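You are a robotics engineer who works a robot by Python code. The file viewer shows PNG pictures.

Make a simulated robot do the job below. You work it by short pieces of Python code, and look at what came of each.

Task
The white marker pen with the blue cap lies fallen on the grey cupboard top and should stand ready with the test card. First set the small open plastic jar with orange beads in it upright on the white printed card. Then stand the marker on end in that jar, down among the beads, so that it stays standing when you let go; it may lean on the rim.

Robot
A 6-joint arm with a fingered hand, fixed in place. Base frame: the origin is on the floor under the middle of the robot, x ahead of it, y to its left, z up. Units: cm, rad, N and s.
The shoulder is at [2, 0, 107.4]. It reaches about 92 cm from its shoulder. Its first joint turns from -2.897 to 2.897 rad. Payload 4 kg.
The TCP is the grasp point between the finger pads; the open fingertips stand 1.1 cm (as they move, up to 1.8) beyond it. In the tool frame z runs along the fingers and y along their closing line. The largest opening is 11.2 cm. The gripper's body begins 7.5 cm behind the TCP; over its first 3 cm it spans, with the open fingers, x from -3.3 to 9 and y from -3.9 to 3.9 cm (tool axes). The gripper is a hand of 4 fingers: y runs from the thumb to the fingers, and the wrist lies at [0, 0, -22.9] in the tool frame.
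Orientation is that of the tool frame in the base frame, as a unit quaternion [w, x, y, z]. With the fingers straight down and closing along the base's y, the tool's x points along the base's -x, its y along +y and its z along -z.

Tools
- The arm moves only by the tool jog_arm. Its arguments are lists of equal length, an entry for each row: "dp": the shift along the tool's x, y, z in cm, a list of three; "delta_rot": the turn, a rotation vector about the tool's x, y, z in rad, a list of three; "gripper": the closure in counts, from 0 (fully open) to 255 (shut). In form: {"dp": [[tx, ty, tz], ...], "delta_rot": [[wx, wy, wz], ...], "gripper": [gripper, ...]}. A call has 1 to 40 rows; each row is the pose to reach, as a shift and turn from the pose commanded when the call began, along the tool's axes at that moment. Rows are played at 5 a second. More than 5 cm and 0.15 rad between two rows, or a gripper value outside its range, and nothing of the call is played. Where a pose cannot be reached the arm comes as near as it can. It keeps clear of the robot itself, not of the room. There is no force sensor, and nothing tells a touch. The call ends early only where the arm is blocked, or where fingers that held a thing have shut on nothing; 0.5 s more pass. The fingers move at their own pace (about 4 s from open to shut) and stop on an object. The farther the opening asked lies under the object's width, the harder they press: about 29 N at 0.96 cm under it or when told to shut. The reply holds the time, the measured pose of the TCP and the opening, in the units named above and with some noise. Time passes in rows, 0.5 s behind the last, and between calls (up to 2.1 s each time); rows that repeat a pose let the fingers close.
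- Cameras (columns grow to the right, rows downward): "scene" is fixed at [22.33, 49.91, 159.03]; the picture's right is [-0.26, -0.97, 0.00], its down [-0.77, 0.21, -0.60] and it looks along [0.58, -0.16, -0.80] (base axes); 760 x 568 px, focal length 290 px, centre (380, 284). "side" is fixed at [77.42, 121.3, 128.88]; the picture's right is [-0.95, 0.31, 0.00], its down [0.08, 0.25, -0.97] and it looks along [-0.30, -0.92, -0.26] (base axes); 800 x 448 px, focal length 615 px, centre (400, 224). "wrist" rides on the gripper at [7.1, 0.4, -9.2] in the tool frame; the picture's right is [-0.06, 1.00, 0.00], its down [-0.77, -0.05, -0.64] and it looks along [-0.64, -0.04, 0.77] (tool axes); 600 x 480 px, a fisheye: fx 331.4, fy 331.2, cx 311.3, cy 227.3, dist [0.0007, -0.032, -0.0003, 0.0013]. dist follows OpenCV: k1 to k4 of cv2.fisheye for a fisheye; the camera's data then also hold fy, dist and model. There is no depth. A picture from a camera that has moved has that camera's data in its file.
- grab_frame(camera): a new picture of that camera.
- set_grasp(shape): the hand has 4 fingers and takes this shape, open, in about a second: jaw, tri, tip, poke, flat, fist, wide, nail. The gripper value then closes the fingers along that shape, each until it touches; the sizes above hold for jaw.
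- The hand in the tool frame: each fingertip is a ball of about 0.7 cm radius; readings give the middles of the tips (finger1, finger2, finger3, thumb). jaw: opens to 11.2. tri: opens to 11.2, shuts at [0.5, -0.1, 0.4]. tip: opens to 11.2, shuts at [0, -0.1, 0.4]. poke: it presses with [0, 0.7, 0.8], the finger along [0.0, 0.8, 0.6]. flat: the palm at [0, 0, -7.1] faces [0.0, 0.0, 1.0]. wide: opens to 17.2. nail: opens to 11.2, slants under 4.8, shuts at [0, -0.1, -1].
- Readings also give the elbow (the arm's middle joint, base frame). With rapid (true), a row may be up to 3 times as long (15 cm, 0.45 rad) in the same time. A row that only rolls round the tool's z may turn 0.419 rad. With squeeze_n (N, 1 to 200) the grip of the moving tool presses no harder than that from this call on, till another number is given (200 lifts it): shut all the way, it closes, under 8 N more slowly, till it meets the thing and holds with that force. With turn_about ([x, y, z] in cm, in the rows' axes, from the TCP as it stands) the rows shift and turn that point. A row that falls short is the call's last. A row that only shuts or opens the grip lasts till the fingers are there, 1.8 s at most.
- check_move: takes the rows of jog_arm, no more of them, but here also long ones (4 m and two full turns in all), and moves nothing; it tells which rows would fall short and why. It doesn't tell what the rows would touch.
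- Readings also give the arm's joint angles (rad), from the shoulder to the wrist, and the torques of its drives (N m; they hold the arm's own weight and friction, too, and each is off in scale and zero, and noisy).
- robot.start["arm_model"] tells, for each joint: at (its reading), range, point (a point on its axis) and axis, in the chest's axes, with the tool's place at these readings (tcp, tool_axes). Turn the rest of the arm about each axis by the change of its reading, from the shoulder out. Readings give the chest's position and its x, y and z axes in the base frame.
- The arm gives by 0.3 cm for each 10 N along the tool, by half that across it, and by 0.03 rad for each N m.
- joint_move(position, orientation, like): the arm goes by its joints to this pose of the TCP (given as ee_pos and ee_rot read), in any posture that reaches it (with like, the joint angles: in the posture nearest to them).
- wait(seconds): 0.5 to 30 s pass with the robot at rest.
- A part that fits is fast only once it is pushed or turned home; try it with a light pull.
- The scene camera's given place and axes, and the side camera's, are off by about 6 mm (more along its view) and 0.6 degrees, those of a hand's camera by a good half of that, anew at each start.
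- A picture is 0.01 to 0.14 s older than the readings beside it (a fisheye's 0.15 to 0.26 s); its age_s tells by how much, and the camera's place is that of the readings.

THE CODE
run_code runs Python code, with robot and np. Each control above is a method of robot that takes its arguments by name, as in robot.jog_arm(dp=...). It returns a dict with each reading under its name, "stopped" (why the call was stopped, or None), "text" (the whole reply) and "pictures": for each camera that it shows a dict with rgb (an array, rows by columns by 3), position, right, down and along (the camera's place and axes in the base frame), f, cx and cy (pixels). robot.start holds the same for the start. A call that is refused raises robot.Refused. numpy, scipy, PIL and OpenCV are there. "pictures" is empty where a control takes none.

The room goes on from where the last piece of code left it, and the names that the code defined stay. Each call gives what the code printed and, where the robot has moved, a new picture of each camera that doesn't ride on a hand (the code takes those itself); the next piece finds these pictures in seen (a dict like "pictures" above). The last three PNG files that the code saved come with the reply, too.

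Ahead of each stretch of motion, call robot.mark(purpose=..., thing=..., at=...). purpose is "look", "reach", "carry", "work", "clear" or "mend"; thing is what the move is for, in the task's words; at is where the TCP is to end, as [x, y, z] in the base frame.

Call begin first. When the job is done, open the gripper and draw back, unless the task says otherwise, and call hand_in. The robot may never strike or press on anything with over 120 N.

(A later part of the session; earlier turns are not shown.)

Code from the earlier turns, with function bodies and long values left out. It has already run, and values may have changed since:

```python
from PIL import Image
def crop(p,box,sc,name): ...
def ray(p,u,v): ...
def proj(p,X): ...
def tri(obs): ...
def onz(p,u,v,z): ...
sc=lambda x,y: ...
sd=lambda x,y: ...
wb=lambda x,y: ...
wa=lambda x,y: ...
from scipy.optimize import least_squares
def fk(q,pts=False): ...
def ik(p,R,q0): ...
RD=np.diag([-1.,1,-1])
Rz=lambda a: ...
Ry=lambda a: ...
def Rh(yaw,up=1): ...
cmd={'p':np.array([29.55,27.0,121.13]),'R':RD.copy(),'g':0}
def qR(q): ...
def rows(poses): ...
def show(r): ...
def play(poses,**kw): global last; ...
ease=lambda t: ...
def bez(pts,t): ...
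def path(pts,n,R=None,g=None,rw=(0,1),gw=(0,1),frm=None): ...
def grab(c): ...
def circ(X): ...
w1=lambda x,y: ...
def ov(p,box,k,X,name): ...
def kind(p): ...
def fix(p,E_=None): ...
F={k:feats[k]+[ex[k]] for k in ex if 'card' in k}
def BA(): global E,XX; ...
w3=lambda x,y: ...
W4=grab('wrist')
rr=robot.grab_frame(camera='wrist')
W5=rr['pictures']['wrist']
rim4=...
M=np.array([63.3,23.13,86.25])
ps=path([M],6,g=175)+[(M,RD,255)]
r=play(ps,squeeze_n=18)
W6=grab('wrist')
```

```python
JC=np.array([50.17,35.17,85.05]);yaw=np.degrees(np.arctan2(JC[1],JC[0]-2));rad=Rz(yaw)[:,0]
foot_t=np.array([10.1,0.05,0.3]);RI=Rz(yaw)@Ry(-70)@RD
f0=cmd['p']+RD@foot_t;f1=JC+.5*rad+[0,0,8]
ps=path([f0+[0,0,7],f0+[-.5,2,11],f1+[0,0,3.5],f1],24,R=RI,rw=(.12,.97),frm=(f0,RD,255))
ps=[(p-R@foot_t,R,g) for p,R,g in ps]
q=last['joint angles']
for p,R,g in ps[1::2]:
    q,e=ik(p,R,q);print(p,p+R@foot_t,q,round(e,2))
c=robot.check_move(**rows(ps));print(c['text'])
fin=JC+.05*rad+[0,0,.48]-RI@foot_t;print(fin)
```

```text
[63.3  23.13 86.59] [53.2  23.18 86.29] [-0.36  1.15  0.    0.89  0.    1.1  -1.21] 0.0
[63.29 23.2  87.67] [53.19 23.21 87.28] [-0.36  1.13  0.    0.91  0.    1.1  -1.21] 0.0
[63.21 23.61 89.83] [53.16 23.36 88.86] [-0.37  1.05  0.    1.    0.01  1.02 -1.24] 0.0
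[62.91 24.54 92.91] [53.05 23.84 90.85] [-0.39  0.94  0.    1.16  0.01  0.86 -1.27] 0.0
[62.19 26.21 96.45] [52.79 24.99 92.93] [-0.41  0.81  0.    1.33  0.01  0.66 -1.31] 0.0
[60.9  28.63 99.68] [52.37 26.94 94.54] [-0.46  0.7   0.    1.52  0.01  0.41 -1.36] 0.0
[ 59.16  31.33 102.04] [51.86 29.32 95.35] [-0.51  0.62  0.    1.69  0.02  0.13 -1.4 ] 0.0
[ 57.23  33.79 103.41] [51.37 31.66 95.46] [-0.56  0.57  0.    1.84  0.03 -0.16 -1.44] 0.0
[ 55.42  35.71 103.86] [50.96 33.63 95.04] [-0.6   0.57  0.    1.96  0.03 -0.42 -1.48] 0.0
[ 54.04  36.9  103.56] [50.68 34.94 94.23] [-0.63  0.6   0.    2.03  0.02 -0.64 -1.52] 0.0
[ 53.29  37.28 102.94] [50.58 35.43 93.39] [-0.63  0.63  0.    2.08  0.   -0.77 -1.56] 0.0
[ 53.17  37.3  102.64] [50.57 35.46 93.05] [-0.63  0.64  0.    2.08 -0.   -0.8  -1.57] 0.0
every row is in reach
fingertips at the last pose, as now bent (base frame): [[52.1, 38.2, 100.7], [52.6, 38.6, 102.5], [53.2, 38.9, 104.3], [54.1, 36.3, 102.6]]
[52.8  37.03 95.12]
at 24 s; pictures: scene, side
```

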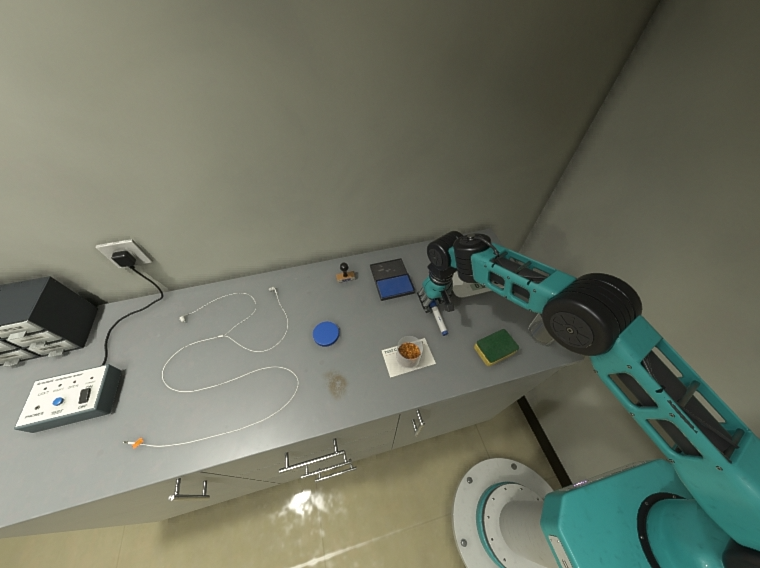

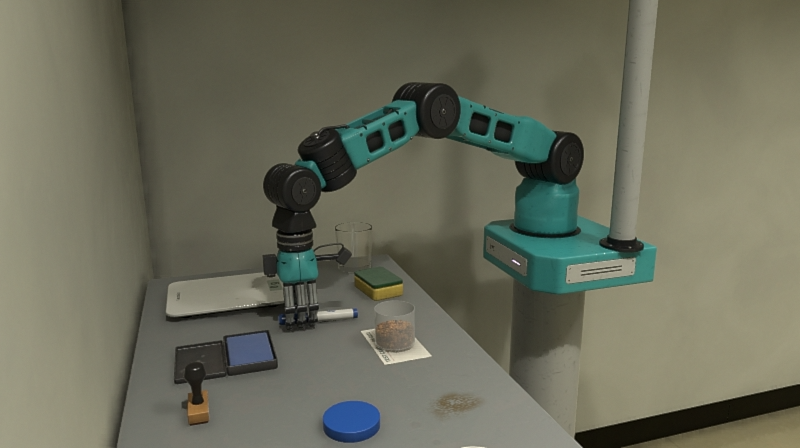

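```python
robot.mark(purpose='carry',thing='white marker pen with the blue cap',at=fin.round(1).tolist())
r=play(ps)
W7=grab('wrist');crop(W7,(0,0,600,480),2,'a.png');S7=grab('side');C7=grab('scene')
def model():
    th=np.linspace(0,2*np.pi,24,endpoint=False);ring=np.stack([3.22*np.cos(th),3.22*np.sin(th),0*th],1)
    return np.r_[JC+ring,JC+ring+[0,0,6.03],[cmd['p']+cmd['R']@(foot_t-[d,0,0]) for d in(0,2,4,6,8.8,13.6)]]
ov(fix(S7),(330,200,470,370),7,model(),'b.png');ov(fix(C7),(370,300,460,390),11,model(),'c.png')
```

```text
{'stopped': None, 'time': 28.6, 'ee_pos': [53.17, 37.17, 102.68], 'ee_rot': [0.546, -0.255, 0.778, 0.178], 'width': 1.57, 'fingertips': [[1.84, 1.33, 0.42], [0.05, 1.36, 0.41], [-1.87, 1.31, 0.36], [0.0, -1.26, 0.28]], 'joint angles': [-0.625, 0.634, 0.0, 2.086, -0.01, -0.799, -1.583], 'joint torques': [0.24, -22.82, -0.01, -3.48, -0.04, -0.64, 0.03]}
err [ 0.   -0.13  0.04] [-0.01 -0.13  0.1 ]
at 29 s; pictures: scene, side, a.png, b.png, c.png
```

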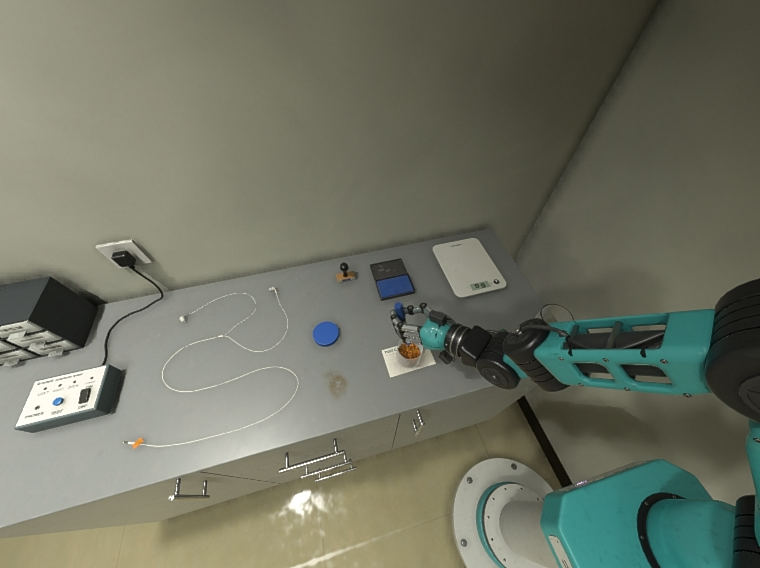

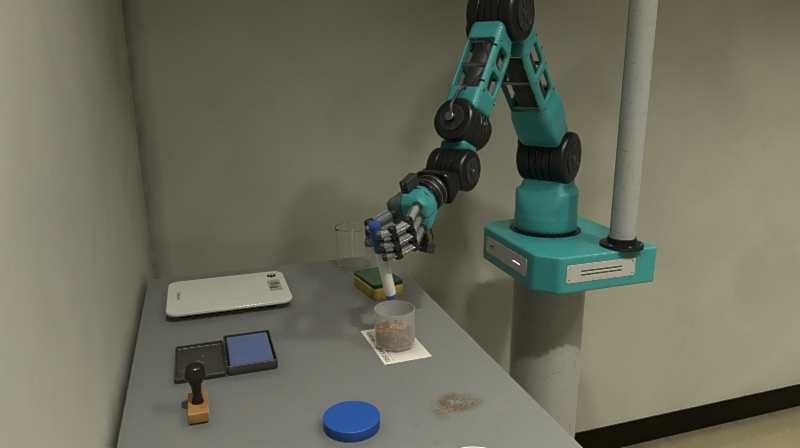

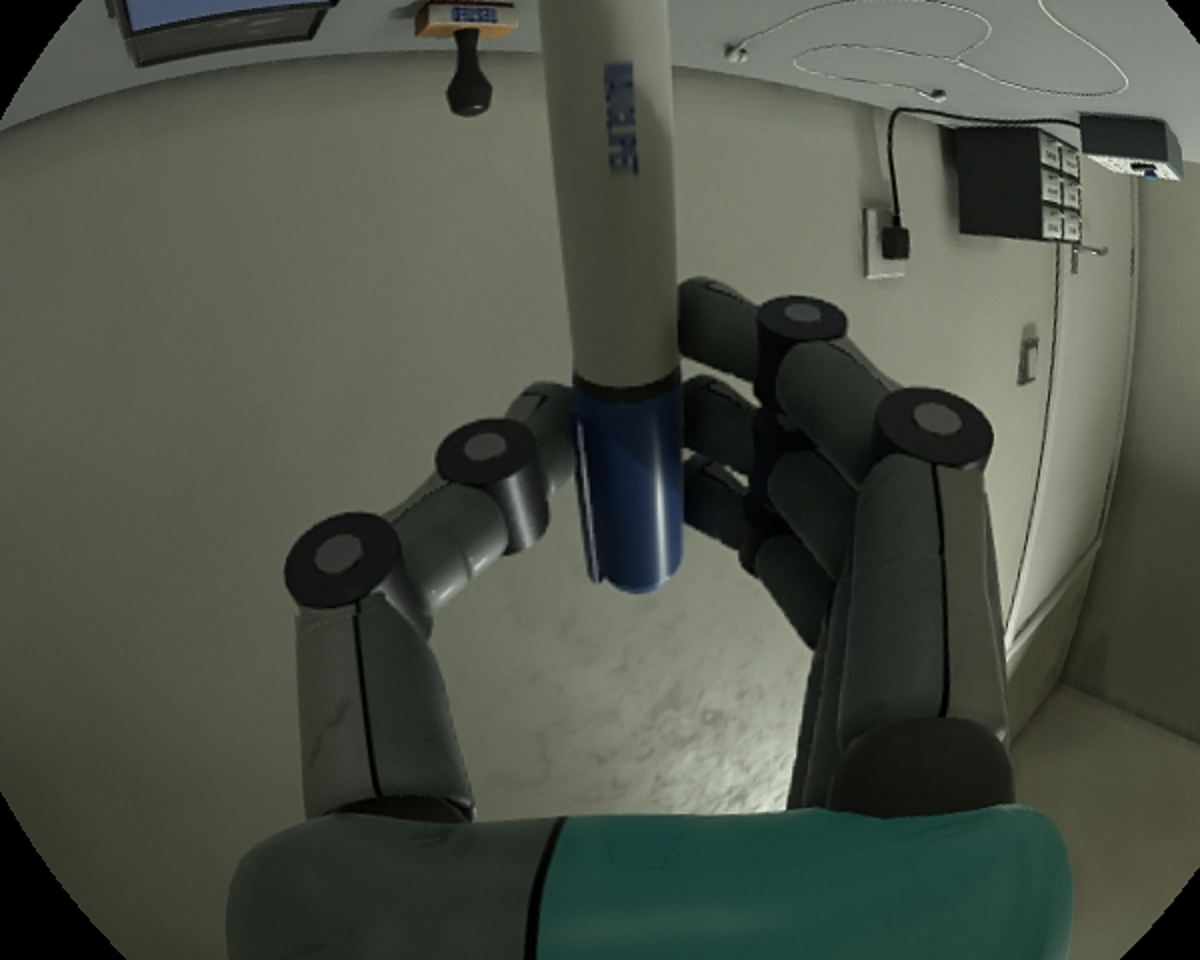

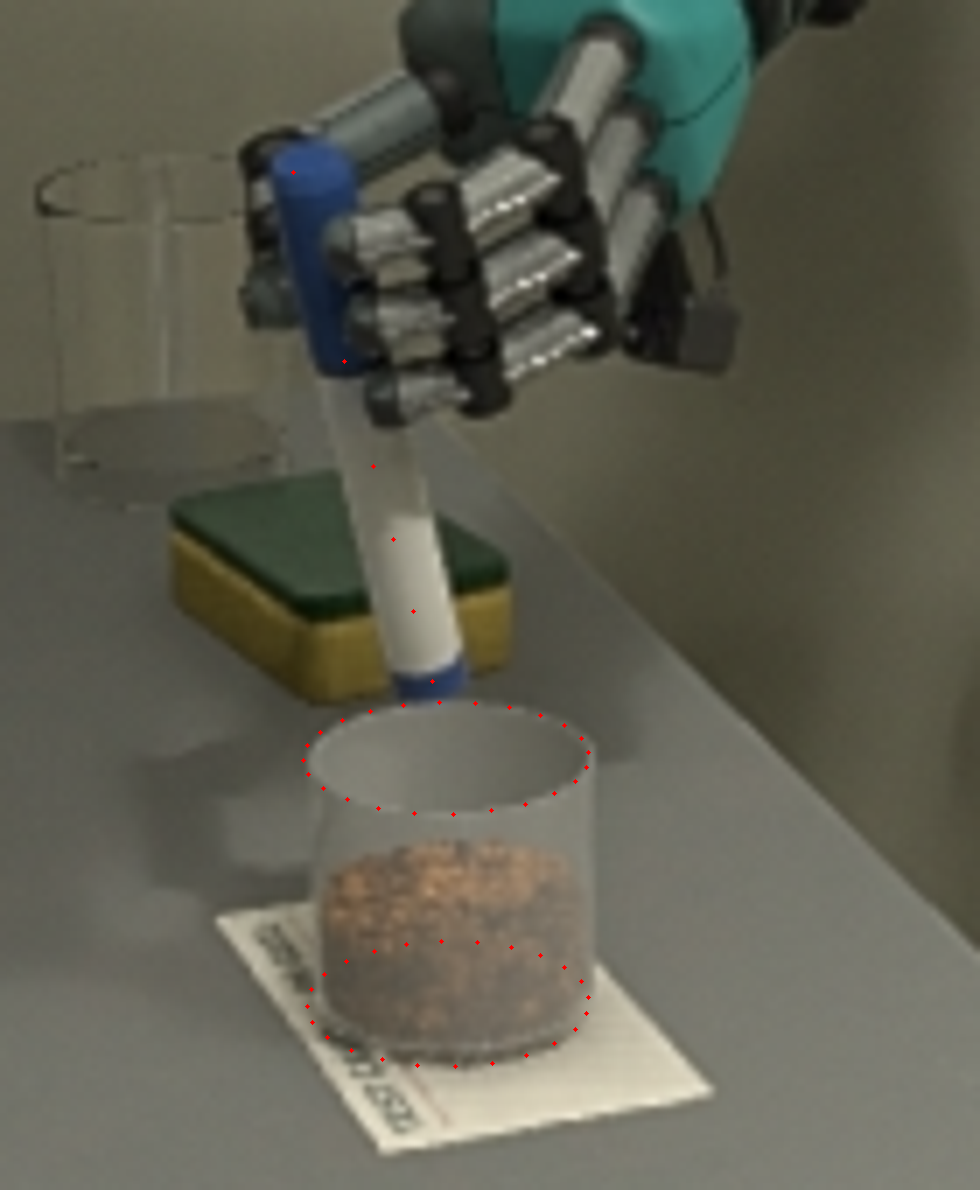

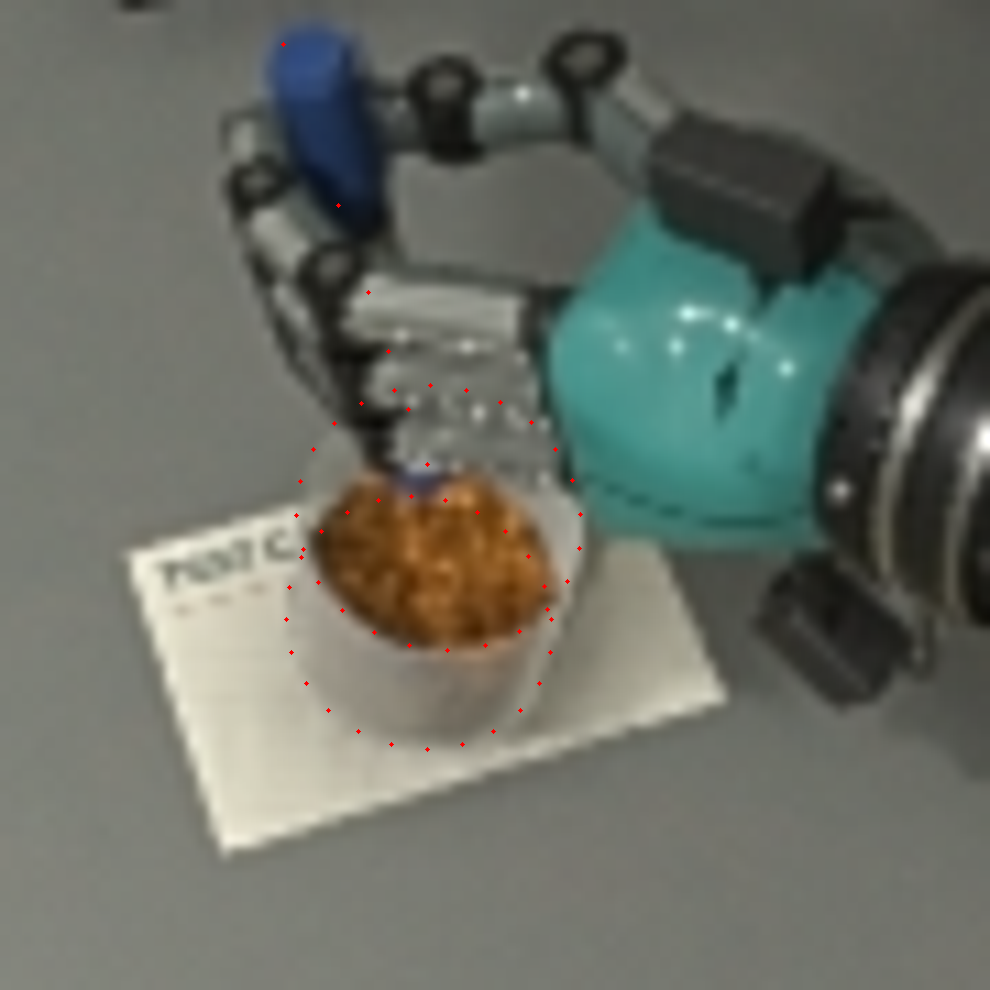

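```python
s7=lambda x,y:(fix(S7),330+x/7,200+y/7);c7=lambda x,y:(fix(C7),370+x/11,300+y/11)
top,e=tri([s7(312,157),c7(312,48)]);print(top,e,RI.T@(top-cmd['p']))
top,e=tri([s7(312,157),c7(312,48),(fix(W7),640/2,566/2)]);print(top,e,RI.T@(top-cmd['p']))
ftt,e=tri([s7(434,690),c7(422,462)]);print(ftt,e,RI.T@(ftt-cmd['p']),(ftt-JC)@Rz(yaw))
ax=top-ftt;print(np.linalg.norm(ax),np.degrees(np.arccos(ax[2]/np.linalg.norm(ax))))
def axis_from(Wp,pairs,Rr=.84):
    out=[]
    for a,b in pairs:
        o,d1=ray(fix(Wp),a[0]/2,a[1]/2);o,d2=ray(fix(Wp),b[0]/2,b[1]/2)
        m=d1+d2;m/=np.linalg.norm(m);out.append(o+m*Rr/np.sin(np.arccos(d1@d2)/2))
    return np.array(out)
print((axis_from(W7,[((540,14),(668,8)),((553,150),(675,144)),((567,300),(678,294))])-cmd['p'])@RI)
```

```text
[ 53.88  37.78 106.06] [array([-0.5, -0.3]), array([-0.1,  0.4])] [-3.51 -0.03 -0.35]
[ 53.86  37.86 106.08] [array([-0.2, -0.3]), array([-0.4,  0.5]), array([-2.2,  0.6])] [-3.53  0.05 -0.34]
[50.64 35.58 92.93] [array([-0.4, -0.2]), array([-0.1,  0.3])] [10.17  0.1   0.45] [0.62 0.05 7.88]
13.727483411226746 16.702227262952864
[[ 6.84  0.16  0.09]
 [ 4.87  0.16 -0.05]
 [ 2.55  0.14 -0.19]]
at 29 s; pictures: none, as the robot has not moved
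```

```python
foot_t=np.array([10.15,0.1,0.4]);top_t=np.array([-3.52,0.02,-0.35]);RI=Rz(yaw)@Ry(-66.7)@RD
def model():
    th=np.linspace(0,2*np.pi,24,endpoint=False);ring=np.stack([3.22*np.cos(th),3.22*np.sin(th),0*th],1)
    return np.r_[JC+ring,JC+ring+[0,0,6.03],[cmd['p']+cmd['R']@(foot_t+(top_t-foot_t)*d/13.7) for d in(0,2,4,6,8.8,13.7)]]
f0=cmd['p']+cmd['R']@foot_t
ps=path([JC+.6*rad+[0,0,3],JC+.15*rad+[0,0,1.1]],12,R=RI,rw=(0,.7),frm=(f0,cmd['R'],255))
ps=[(p-R@foot_t,R,g) for p,R,g in ps]
r=play(ps)
def look():
    global Wl,Sl,Cl
    Wl=grab('wrist');Sl=grab('side');Cl=grab('scene');ov(fix(Wl),(0,0,600,480),2,model(),'a.png')
    ov(fix(Sl),(330,220,470,370),7,model(),'b.png');ov(fix(Cl),(370,300,460,390),11,model()[-1:],'c.png')
look()
```

```text
{'stopped': None, 'time': 31.4, 'ee_pos': [53.38, 37.25, 95.69], 'ee_rot': [0.52, -0.26, 0.795, 0.171], 'width': 1.57, 'fingertips': [[1.86, 1.2, 0.31], [0.05, 1.36, 0.41], [-1.87, 1.31, 0.36], [0.0, -1.26, 0.28]], 'joint angles': [-0.623, 0.778, 0.0, 2.061, -0.014, -0.857, -1.585], 'joint torques': [-0.26, -23.11, -0.12, -2.27, 0.08, -0.34, -0.01]}
err [ 0.08 -0.08  0.06] [-0.11  0.29  0.14]
at 33 s; pictures: scene, side, a.png, b.png, c.png
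```

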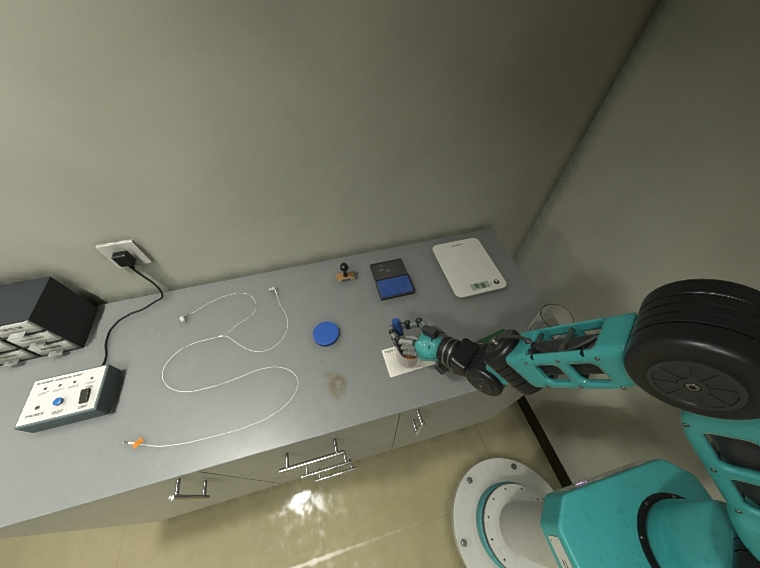

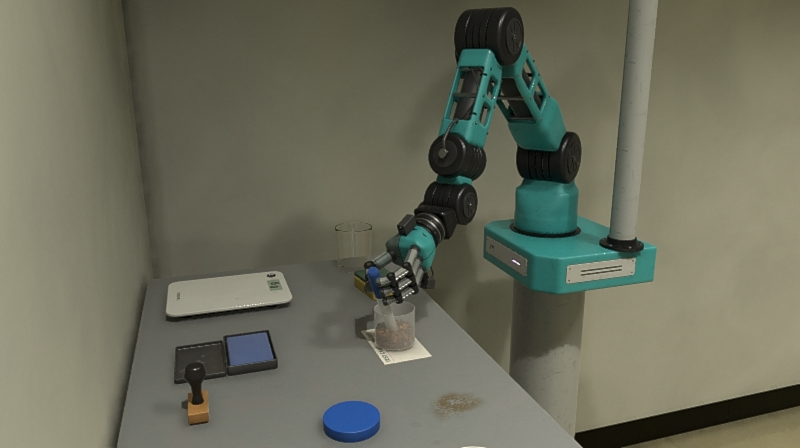

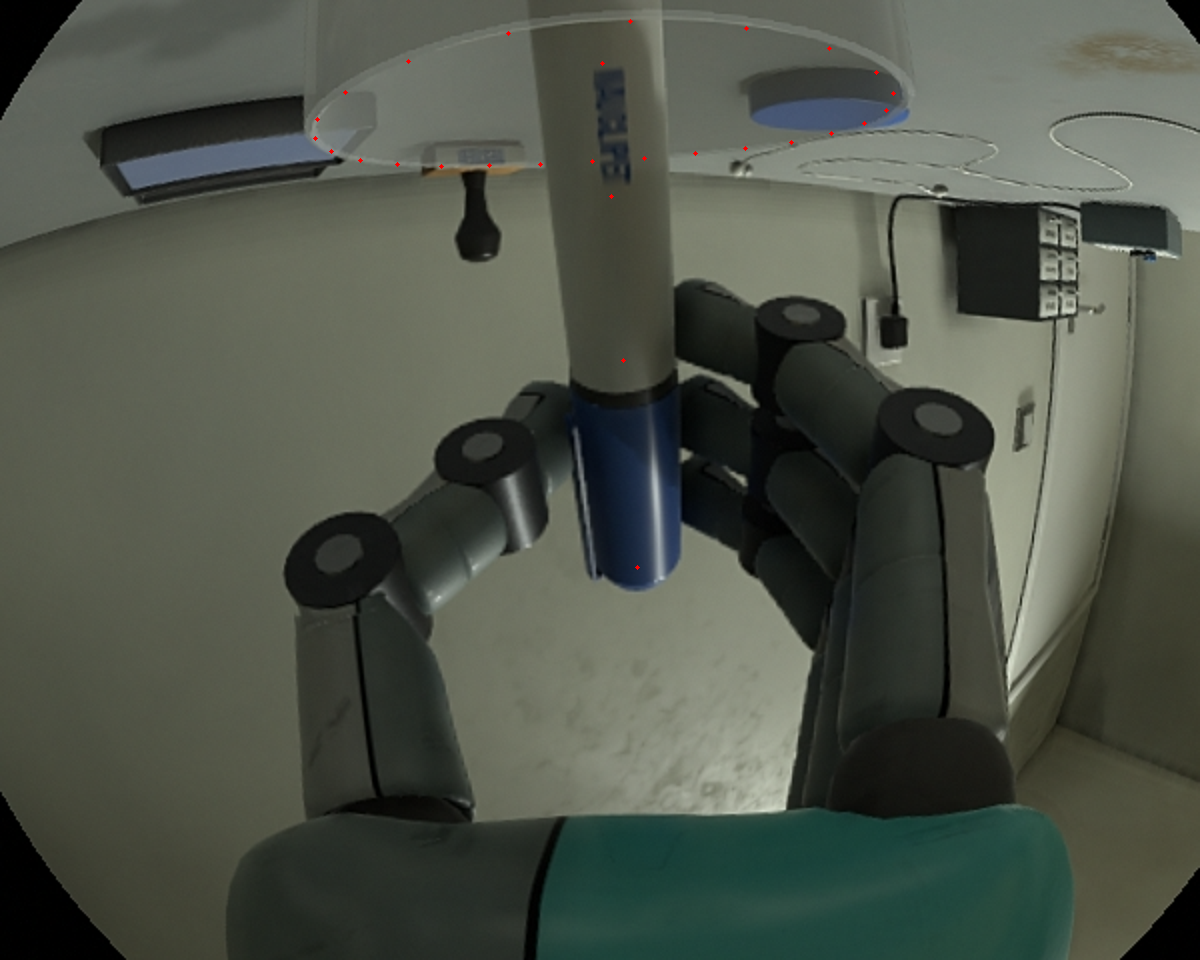

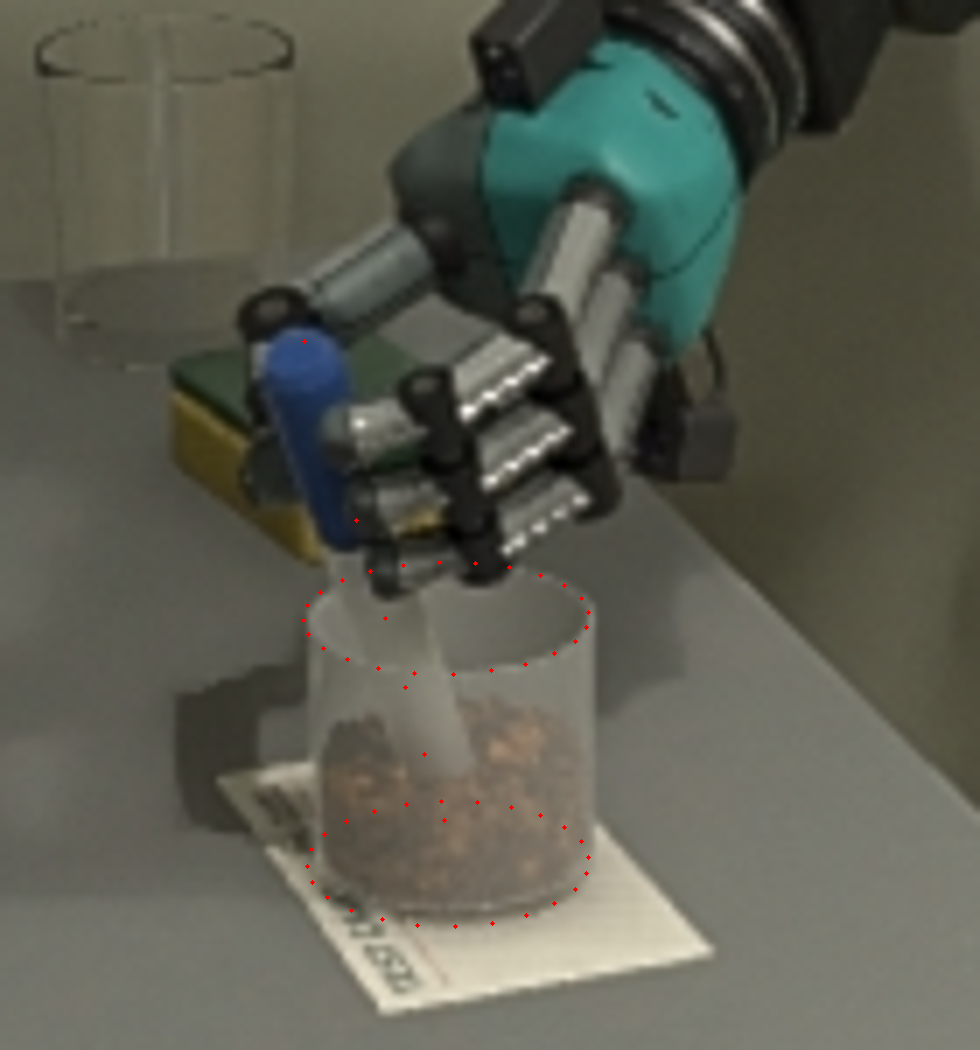

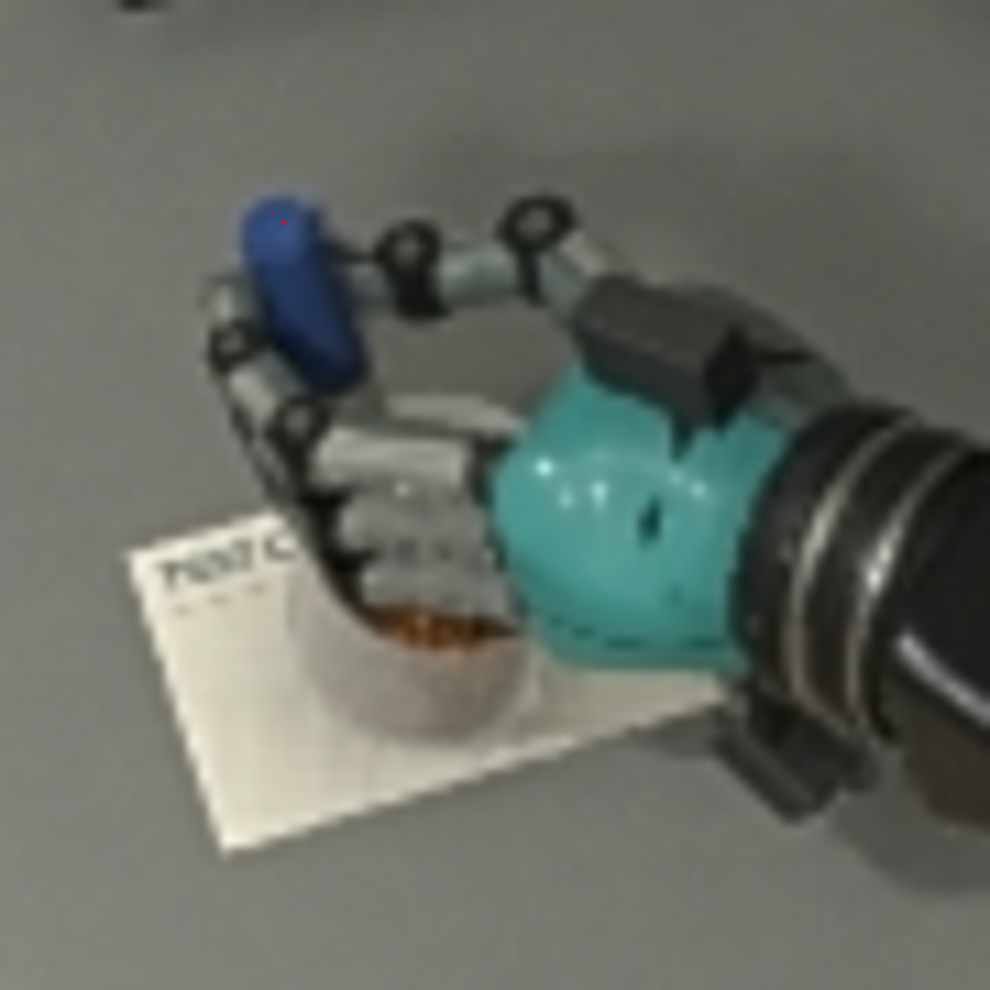

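```python
W8=Wl
def edges(Wp,rows_,lo=250,hi=350):
    g=Wp['rgb'].astype(float)
    for v in rows_:
        row=g[v-1:v+2].mean(0);d=np.linalg.norm(np.diff(row,axis=0),axis=1)
        out=[]
        for a,b in((lo,295),(322,hi)):
            i=a+np.argmax(d[a:b]);w_=d[i-1:i+2];out.append((np.arange(i-1,i+2)@w_)/w_.sum()+1)
        yield v+.5,out
def fitaxis(Wp,rows_,R0,p0):
    pts=[(u,v) for v,o in edges(Wp,rows_) for u in o]
    def f(x):
        A=p0+R0@np.array([10,x[0],x[1]]);B=p0+R0@np.array([-3.5,x[2],x[3]]);a=(B-A)/np.linalg.norm(B-A);res=[]
        for u,v in pts:
            o,d=ray(fix(Wp),u,v);n=np.cross(a,d);n/=np.linalg.norm(n);res.append(abs((A-o)@n)-(.84 if v<185 else .88))
        return res
    r=least_squares(f,[0.1,.4,0,-.3],loss='soft_l1',f_scale=.01);return r.x,np.abs(r.fun).max()
rw=list(range(100,136,4))+[182,268,272]
print(fitaxis(W7,rw,Rz(yaw)@Ry(-70)@RD,np.array([53.17,37.17,102.68])))
print(fitaxis(W8,rw,qR(last['ee_rot']),np.array(last['ee_pos'])))
A=axis_from(W8,[((531,38),(663,32)),((550,200),(672,194)),((565,320),(676,314))]);print((A-cmd['p'])@RI,(A-JC)@Rz(yaw))
sl=lambda x,y:(fix(Sl),330+x/7,220+y/7);cl=lambda x,y:(fix(Cl),370+x/11,300+y/11)
top,e=tri([sl(303,350),cl(282,224),(fix(W8),638/2,563/2)]);print(top,e,RI.T@(top-cmd['p']),(top-JC)@Rz(yaw))
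Image.fromarray(np.hstack([W7['rgb'][:310,240:370],W8['rgb'][:310,240:370]])).resize((1040,1240),Image.BICUBIC).save('a.png')
```

```text
(array([ 0.5 , -1.03, -0.04,  1.12]), np.float64(0.16491706110406057))
(array([ 0.28,  2.31, -0.01, -3.74]), np.float64(0.9696081085913694))
[[ 6.64  0.06 -0.42]
 [ 4.33  0.07 -0.48]
 [ 2.41  0.07 -0.48]] [[ 0.78 -0.04  4.65]
 [ 1.64 -0.03  6.79]
 [ 2.4  -0.03  8.56]]
[54.18 38.01 98.87] [array([ 0.1, -0.3]), array([-0.1,  0. ]), array([-0.5, -1.1])] [-3.41  0.03 -0.26] [ 4.91 -0.07 13.82]
at 33 s; pictures: a.png
```

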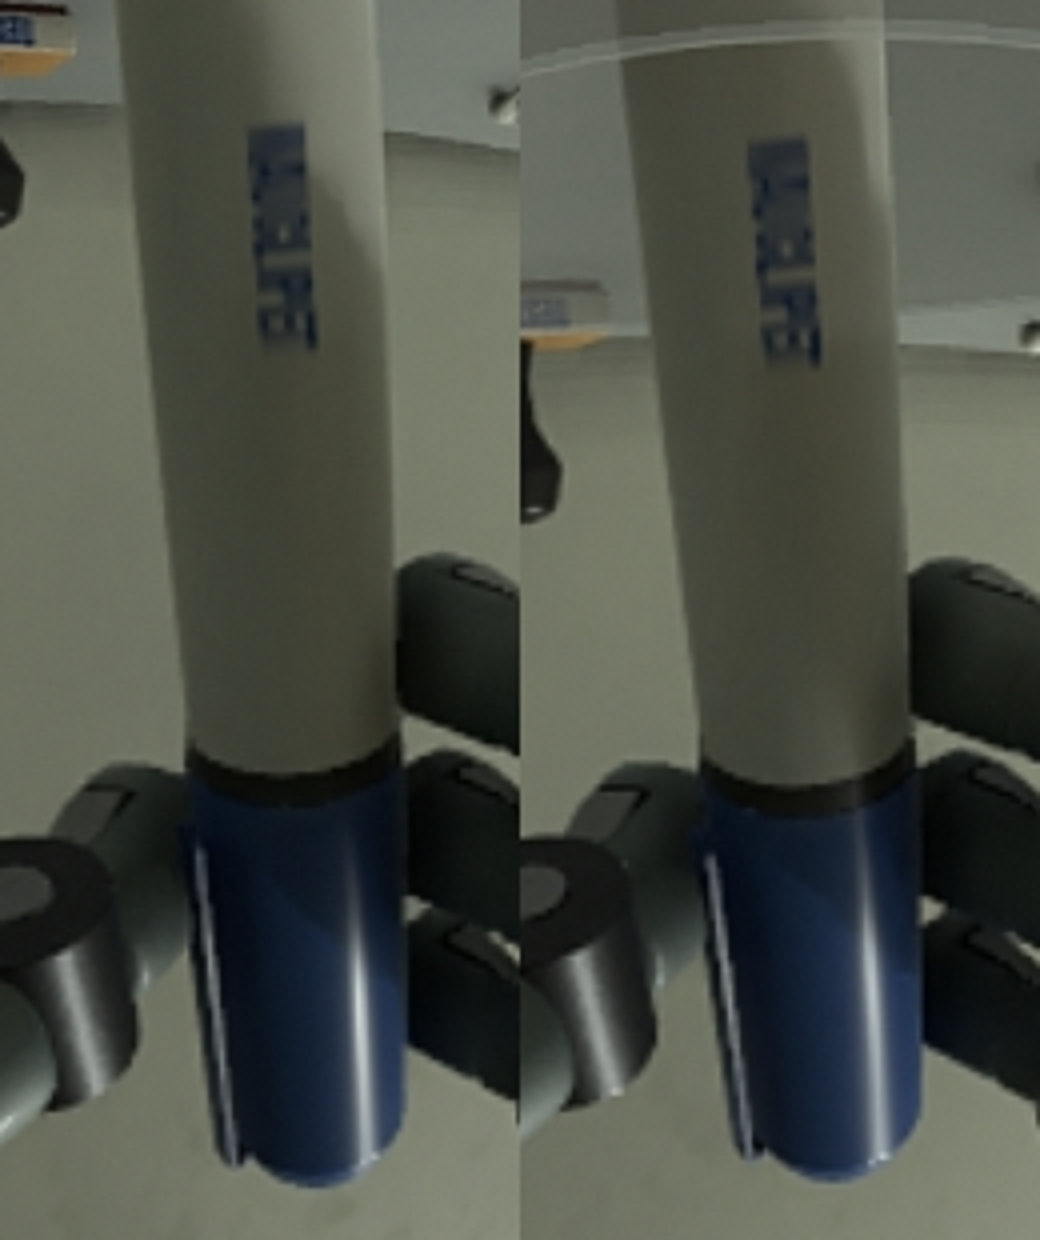

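```python
tg=cmd['p']+.2*rad+[0,0,-.75]
robot.mark(purpose='work',thing='white marker pen with the blue cap',at=tg.round(1).tolist())
r=play(path([tg],5))
look()
```

```text
{'stopped': None, 'time': 35.0, 'ee_pos': [53.44, 37.37, 94.89], 'ee_rot': [0.52, -0.26, 0.795, 0.171], 'width': 1.58, 'fingertips': [[1.86, 1.2, 0.31], [0.01, 1.32, 0.27], [-1.82, 1.24, 0.42], [-0.01, -1.42, 0.17]], 'joint angles': [-0.623, 0.796, 0.0, 2.053, -0.014, -0.866, -1.583], 'joint torques': [0.22, -22.21, -0.11, -2.13, -0.07, -0.32, 0.03]}
err [-0.02 -0.08  0.01] [-0.11  0.29  0.14]
at 37 s; pictures: scene, side, a.png, b.png, c.png
```

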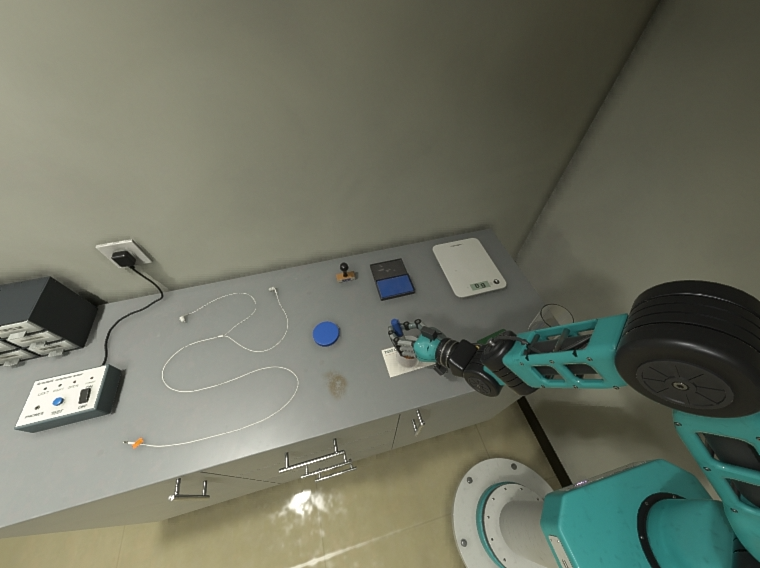

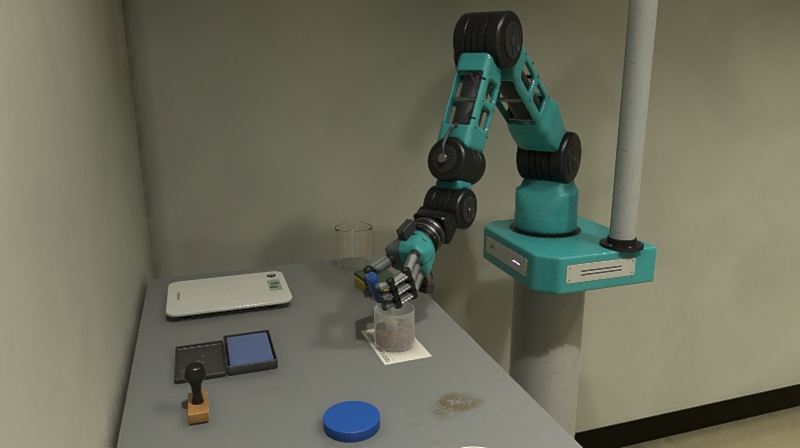

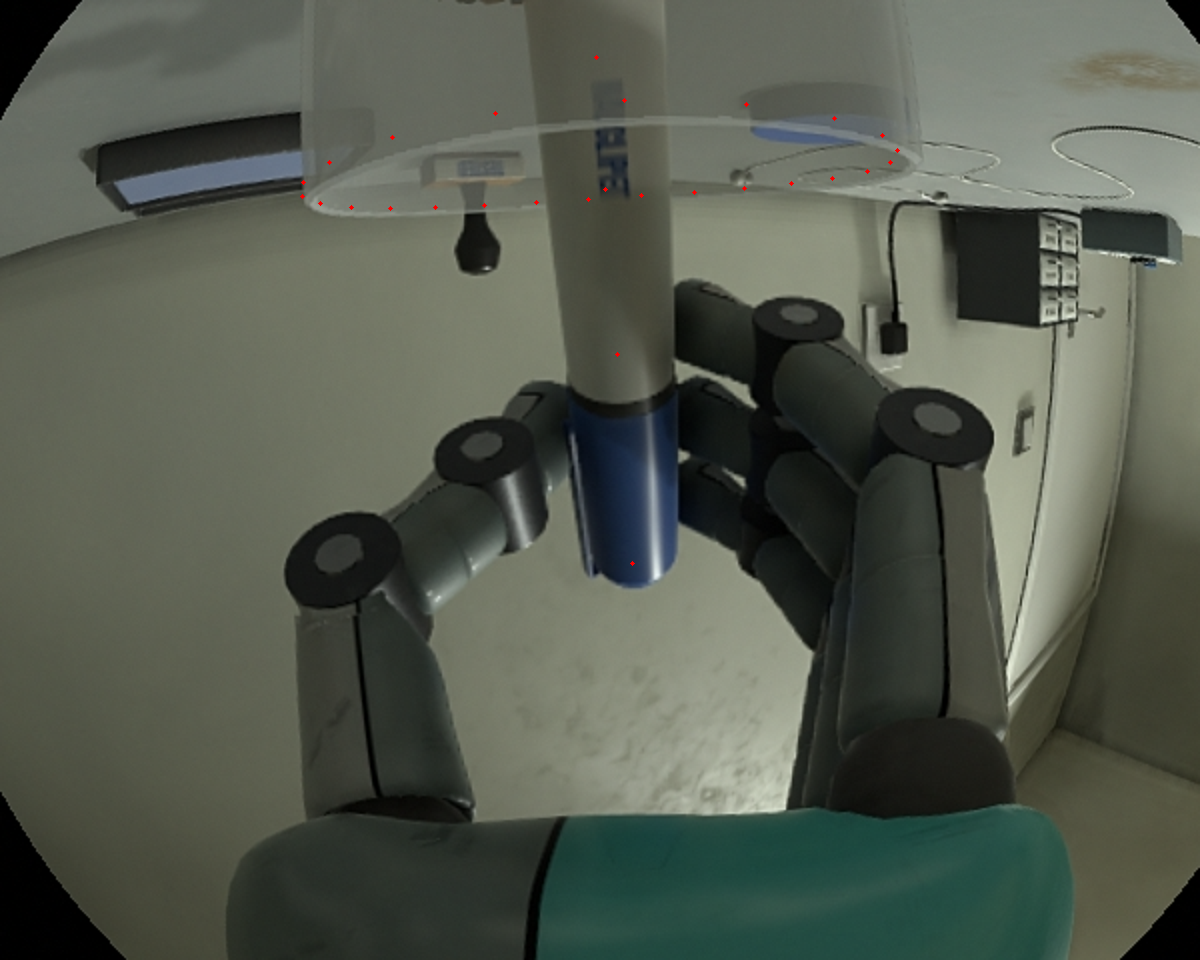

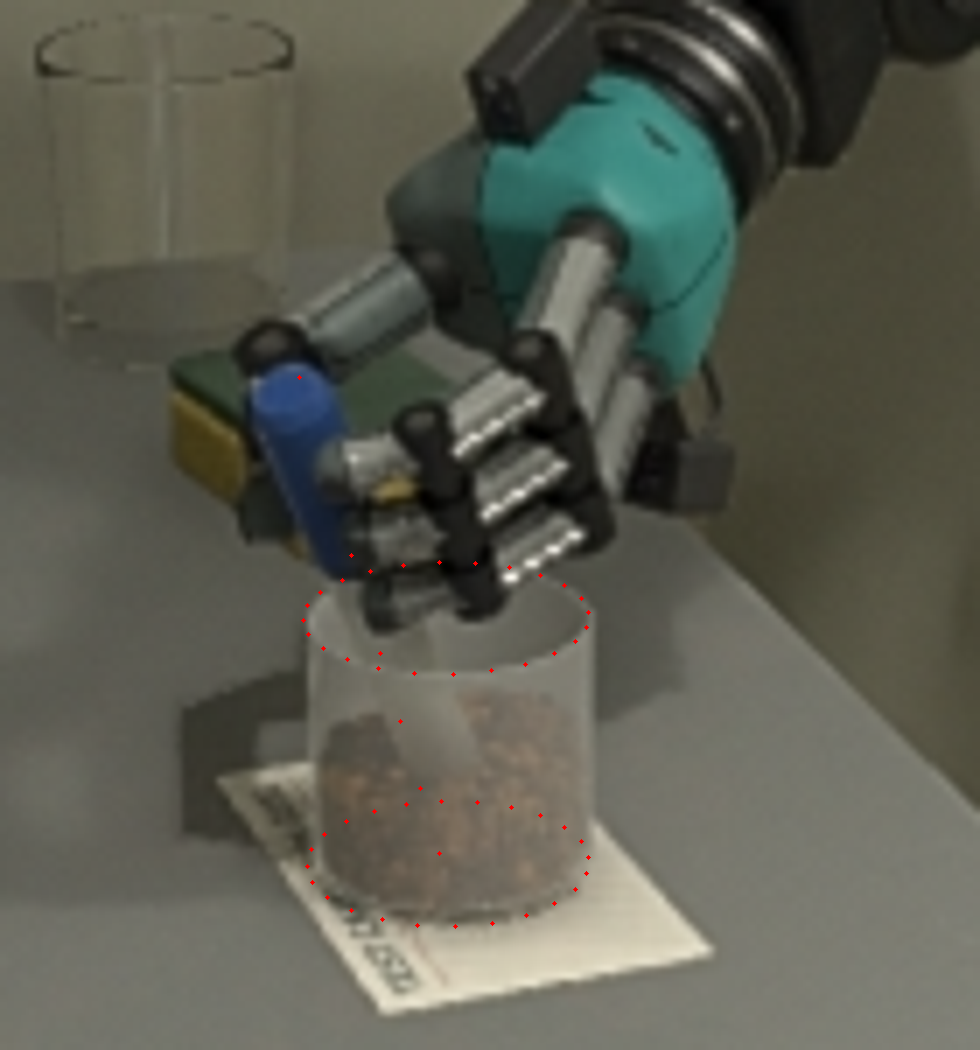

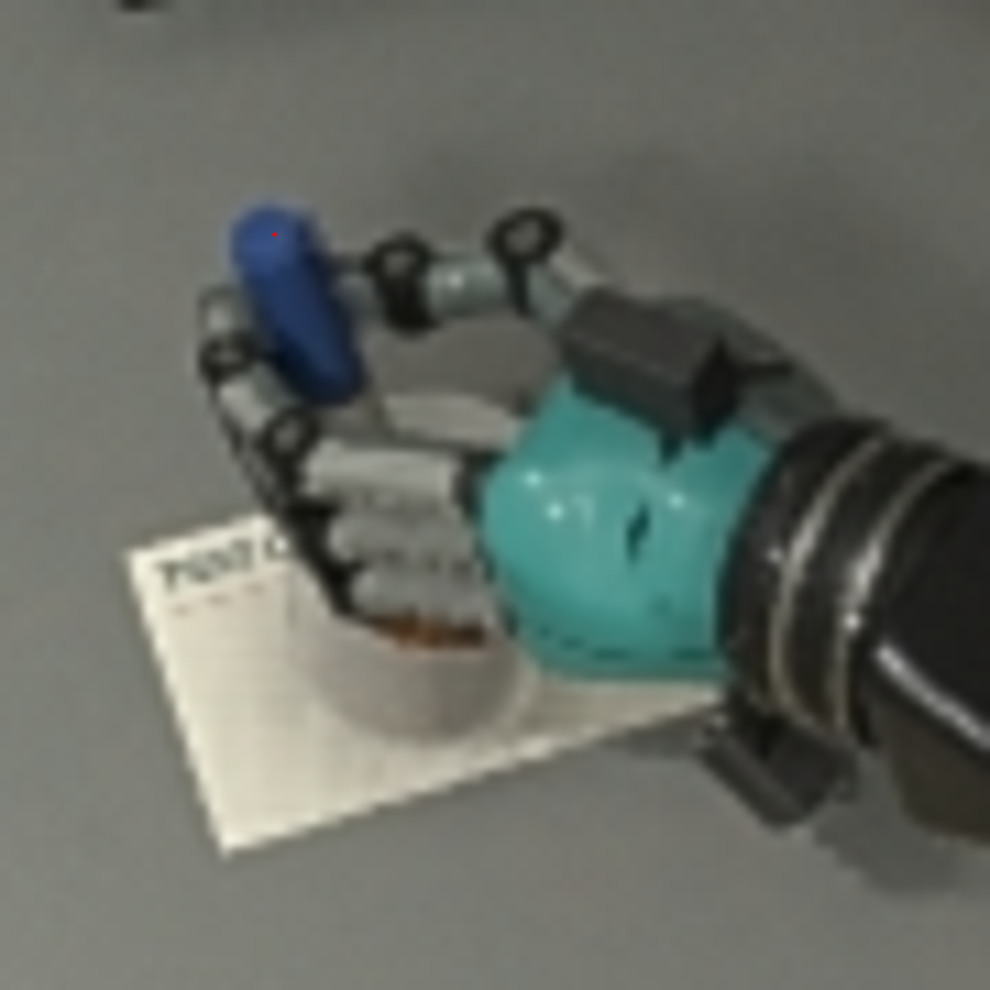

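```python
Ws=[grab('wrist') for i in range(4)];print([w_['position'] for w_ in Ws],Wl['position'],W8['position'])
W9={**Ws[-1],'position':np.mean([w_['position'] for w_ in Ws],0),'rgb':np.mean([w_['rgb'] for w_ in Ws],0).astype(np.uint8)}
A=axis_from(W9,[((526,38),(665,32)),((549,230),(672,224)),((561,320),(675,314))]);print((A-cmd['p'])@RI,(A-JC)@Rz(yaw))
top,e=tri([sl(293,392),cl(270,233),(fix(W9),635/2,560/2)]);print(top,e,RI.T@(top-cmd['p']),(top-JC)@Rz(yaw))
a=top-A[0];a/=np.linalg.norm(a);print('lean',np.degrees(np.arccos(a[2])),'foot',(top-13.7*a-JC)@Rz(yaw))
X=np.r_[model()[:48],[top-a*d for d in(0,4.9,7,9,11,13.7)]]
ov(fix(W9),(130,0,480,160),4,X,'a.png')
S9={**Sl,'rgb':np.mean([grab('side')['rgb'] for i in range(3)],0).astype(np.uint8)}
ov(fix(S9),(355,265,435,365),11,X[48:],'b.png')
Image.fromarray(np.hstack([S7['rgb'][295:360,365:425],S9['rgb'][295:360,365:425]])).resize((1440,780),Image.BICUBIC).save('c.png')
```

```text
[array([43.96, 31.15, 92.19]), array([43.96, 31.15, 92.19]), array([43.96, 31.16, 92.19]), array([43.96, 31.16, 92.19])] [43.96 31.16 92.23] [43.86 30.99 92.87]
[[ 6.61  0.13 -0.92]
 [ 3.92  0.12 -0.78]
 [ 2.48  0.13 -0.76]] [[0.53 0.03 4.12]
 [1.73 0.02 6.54]
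 [2.32 0.03 7.85]]
[54.43 38.19 98.1 ] [array([ 0.3, -0.9]), array([-0.1,  0.1]), array([-1.2, -2.7])] [-3.44  0.03 -0.15] [ 5.22 -0.07 13.05]
lean 27.72151235654606 foot [-1.15  0.07  0.92]
at 43 s; pictures: a.png, b.png, c.png
```

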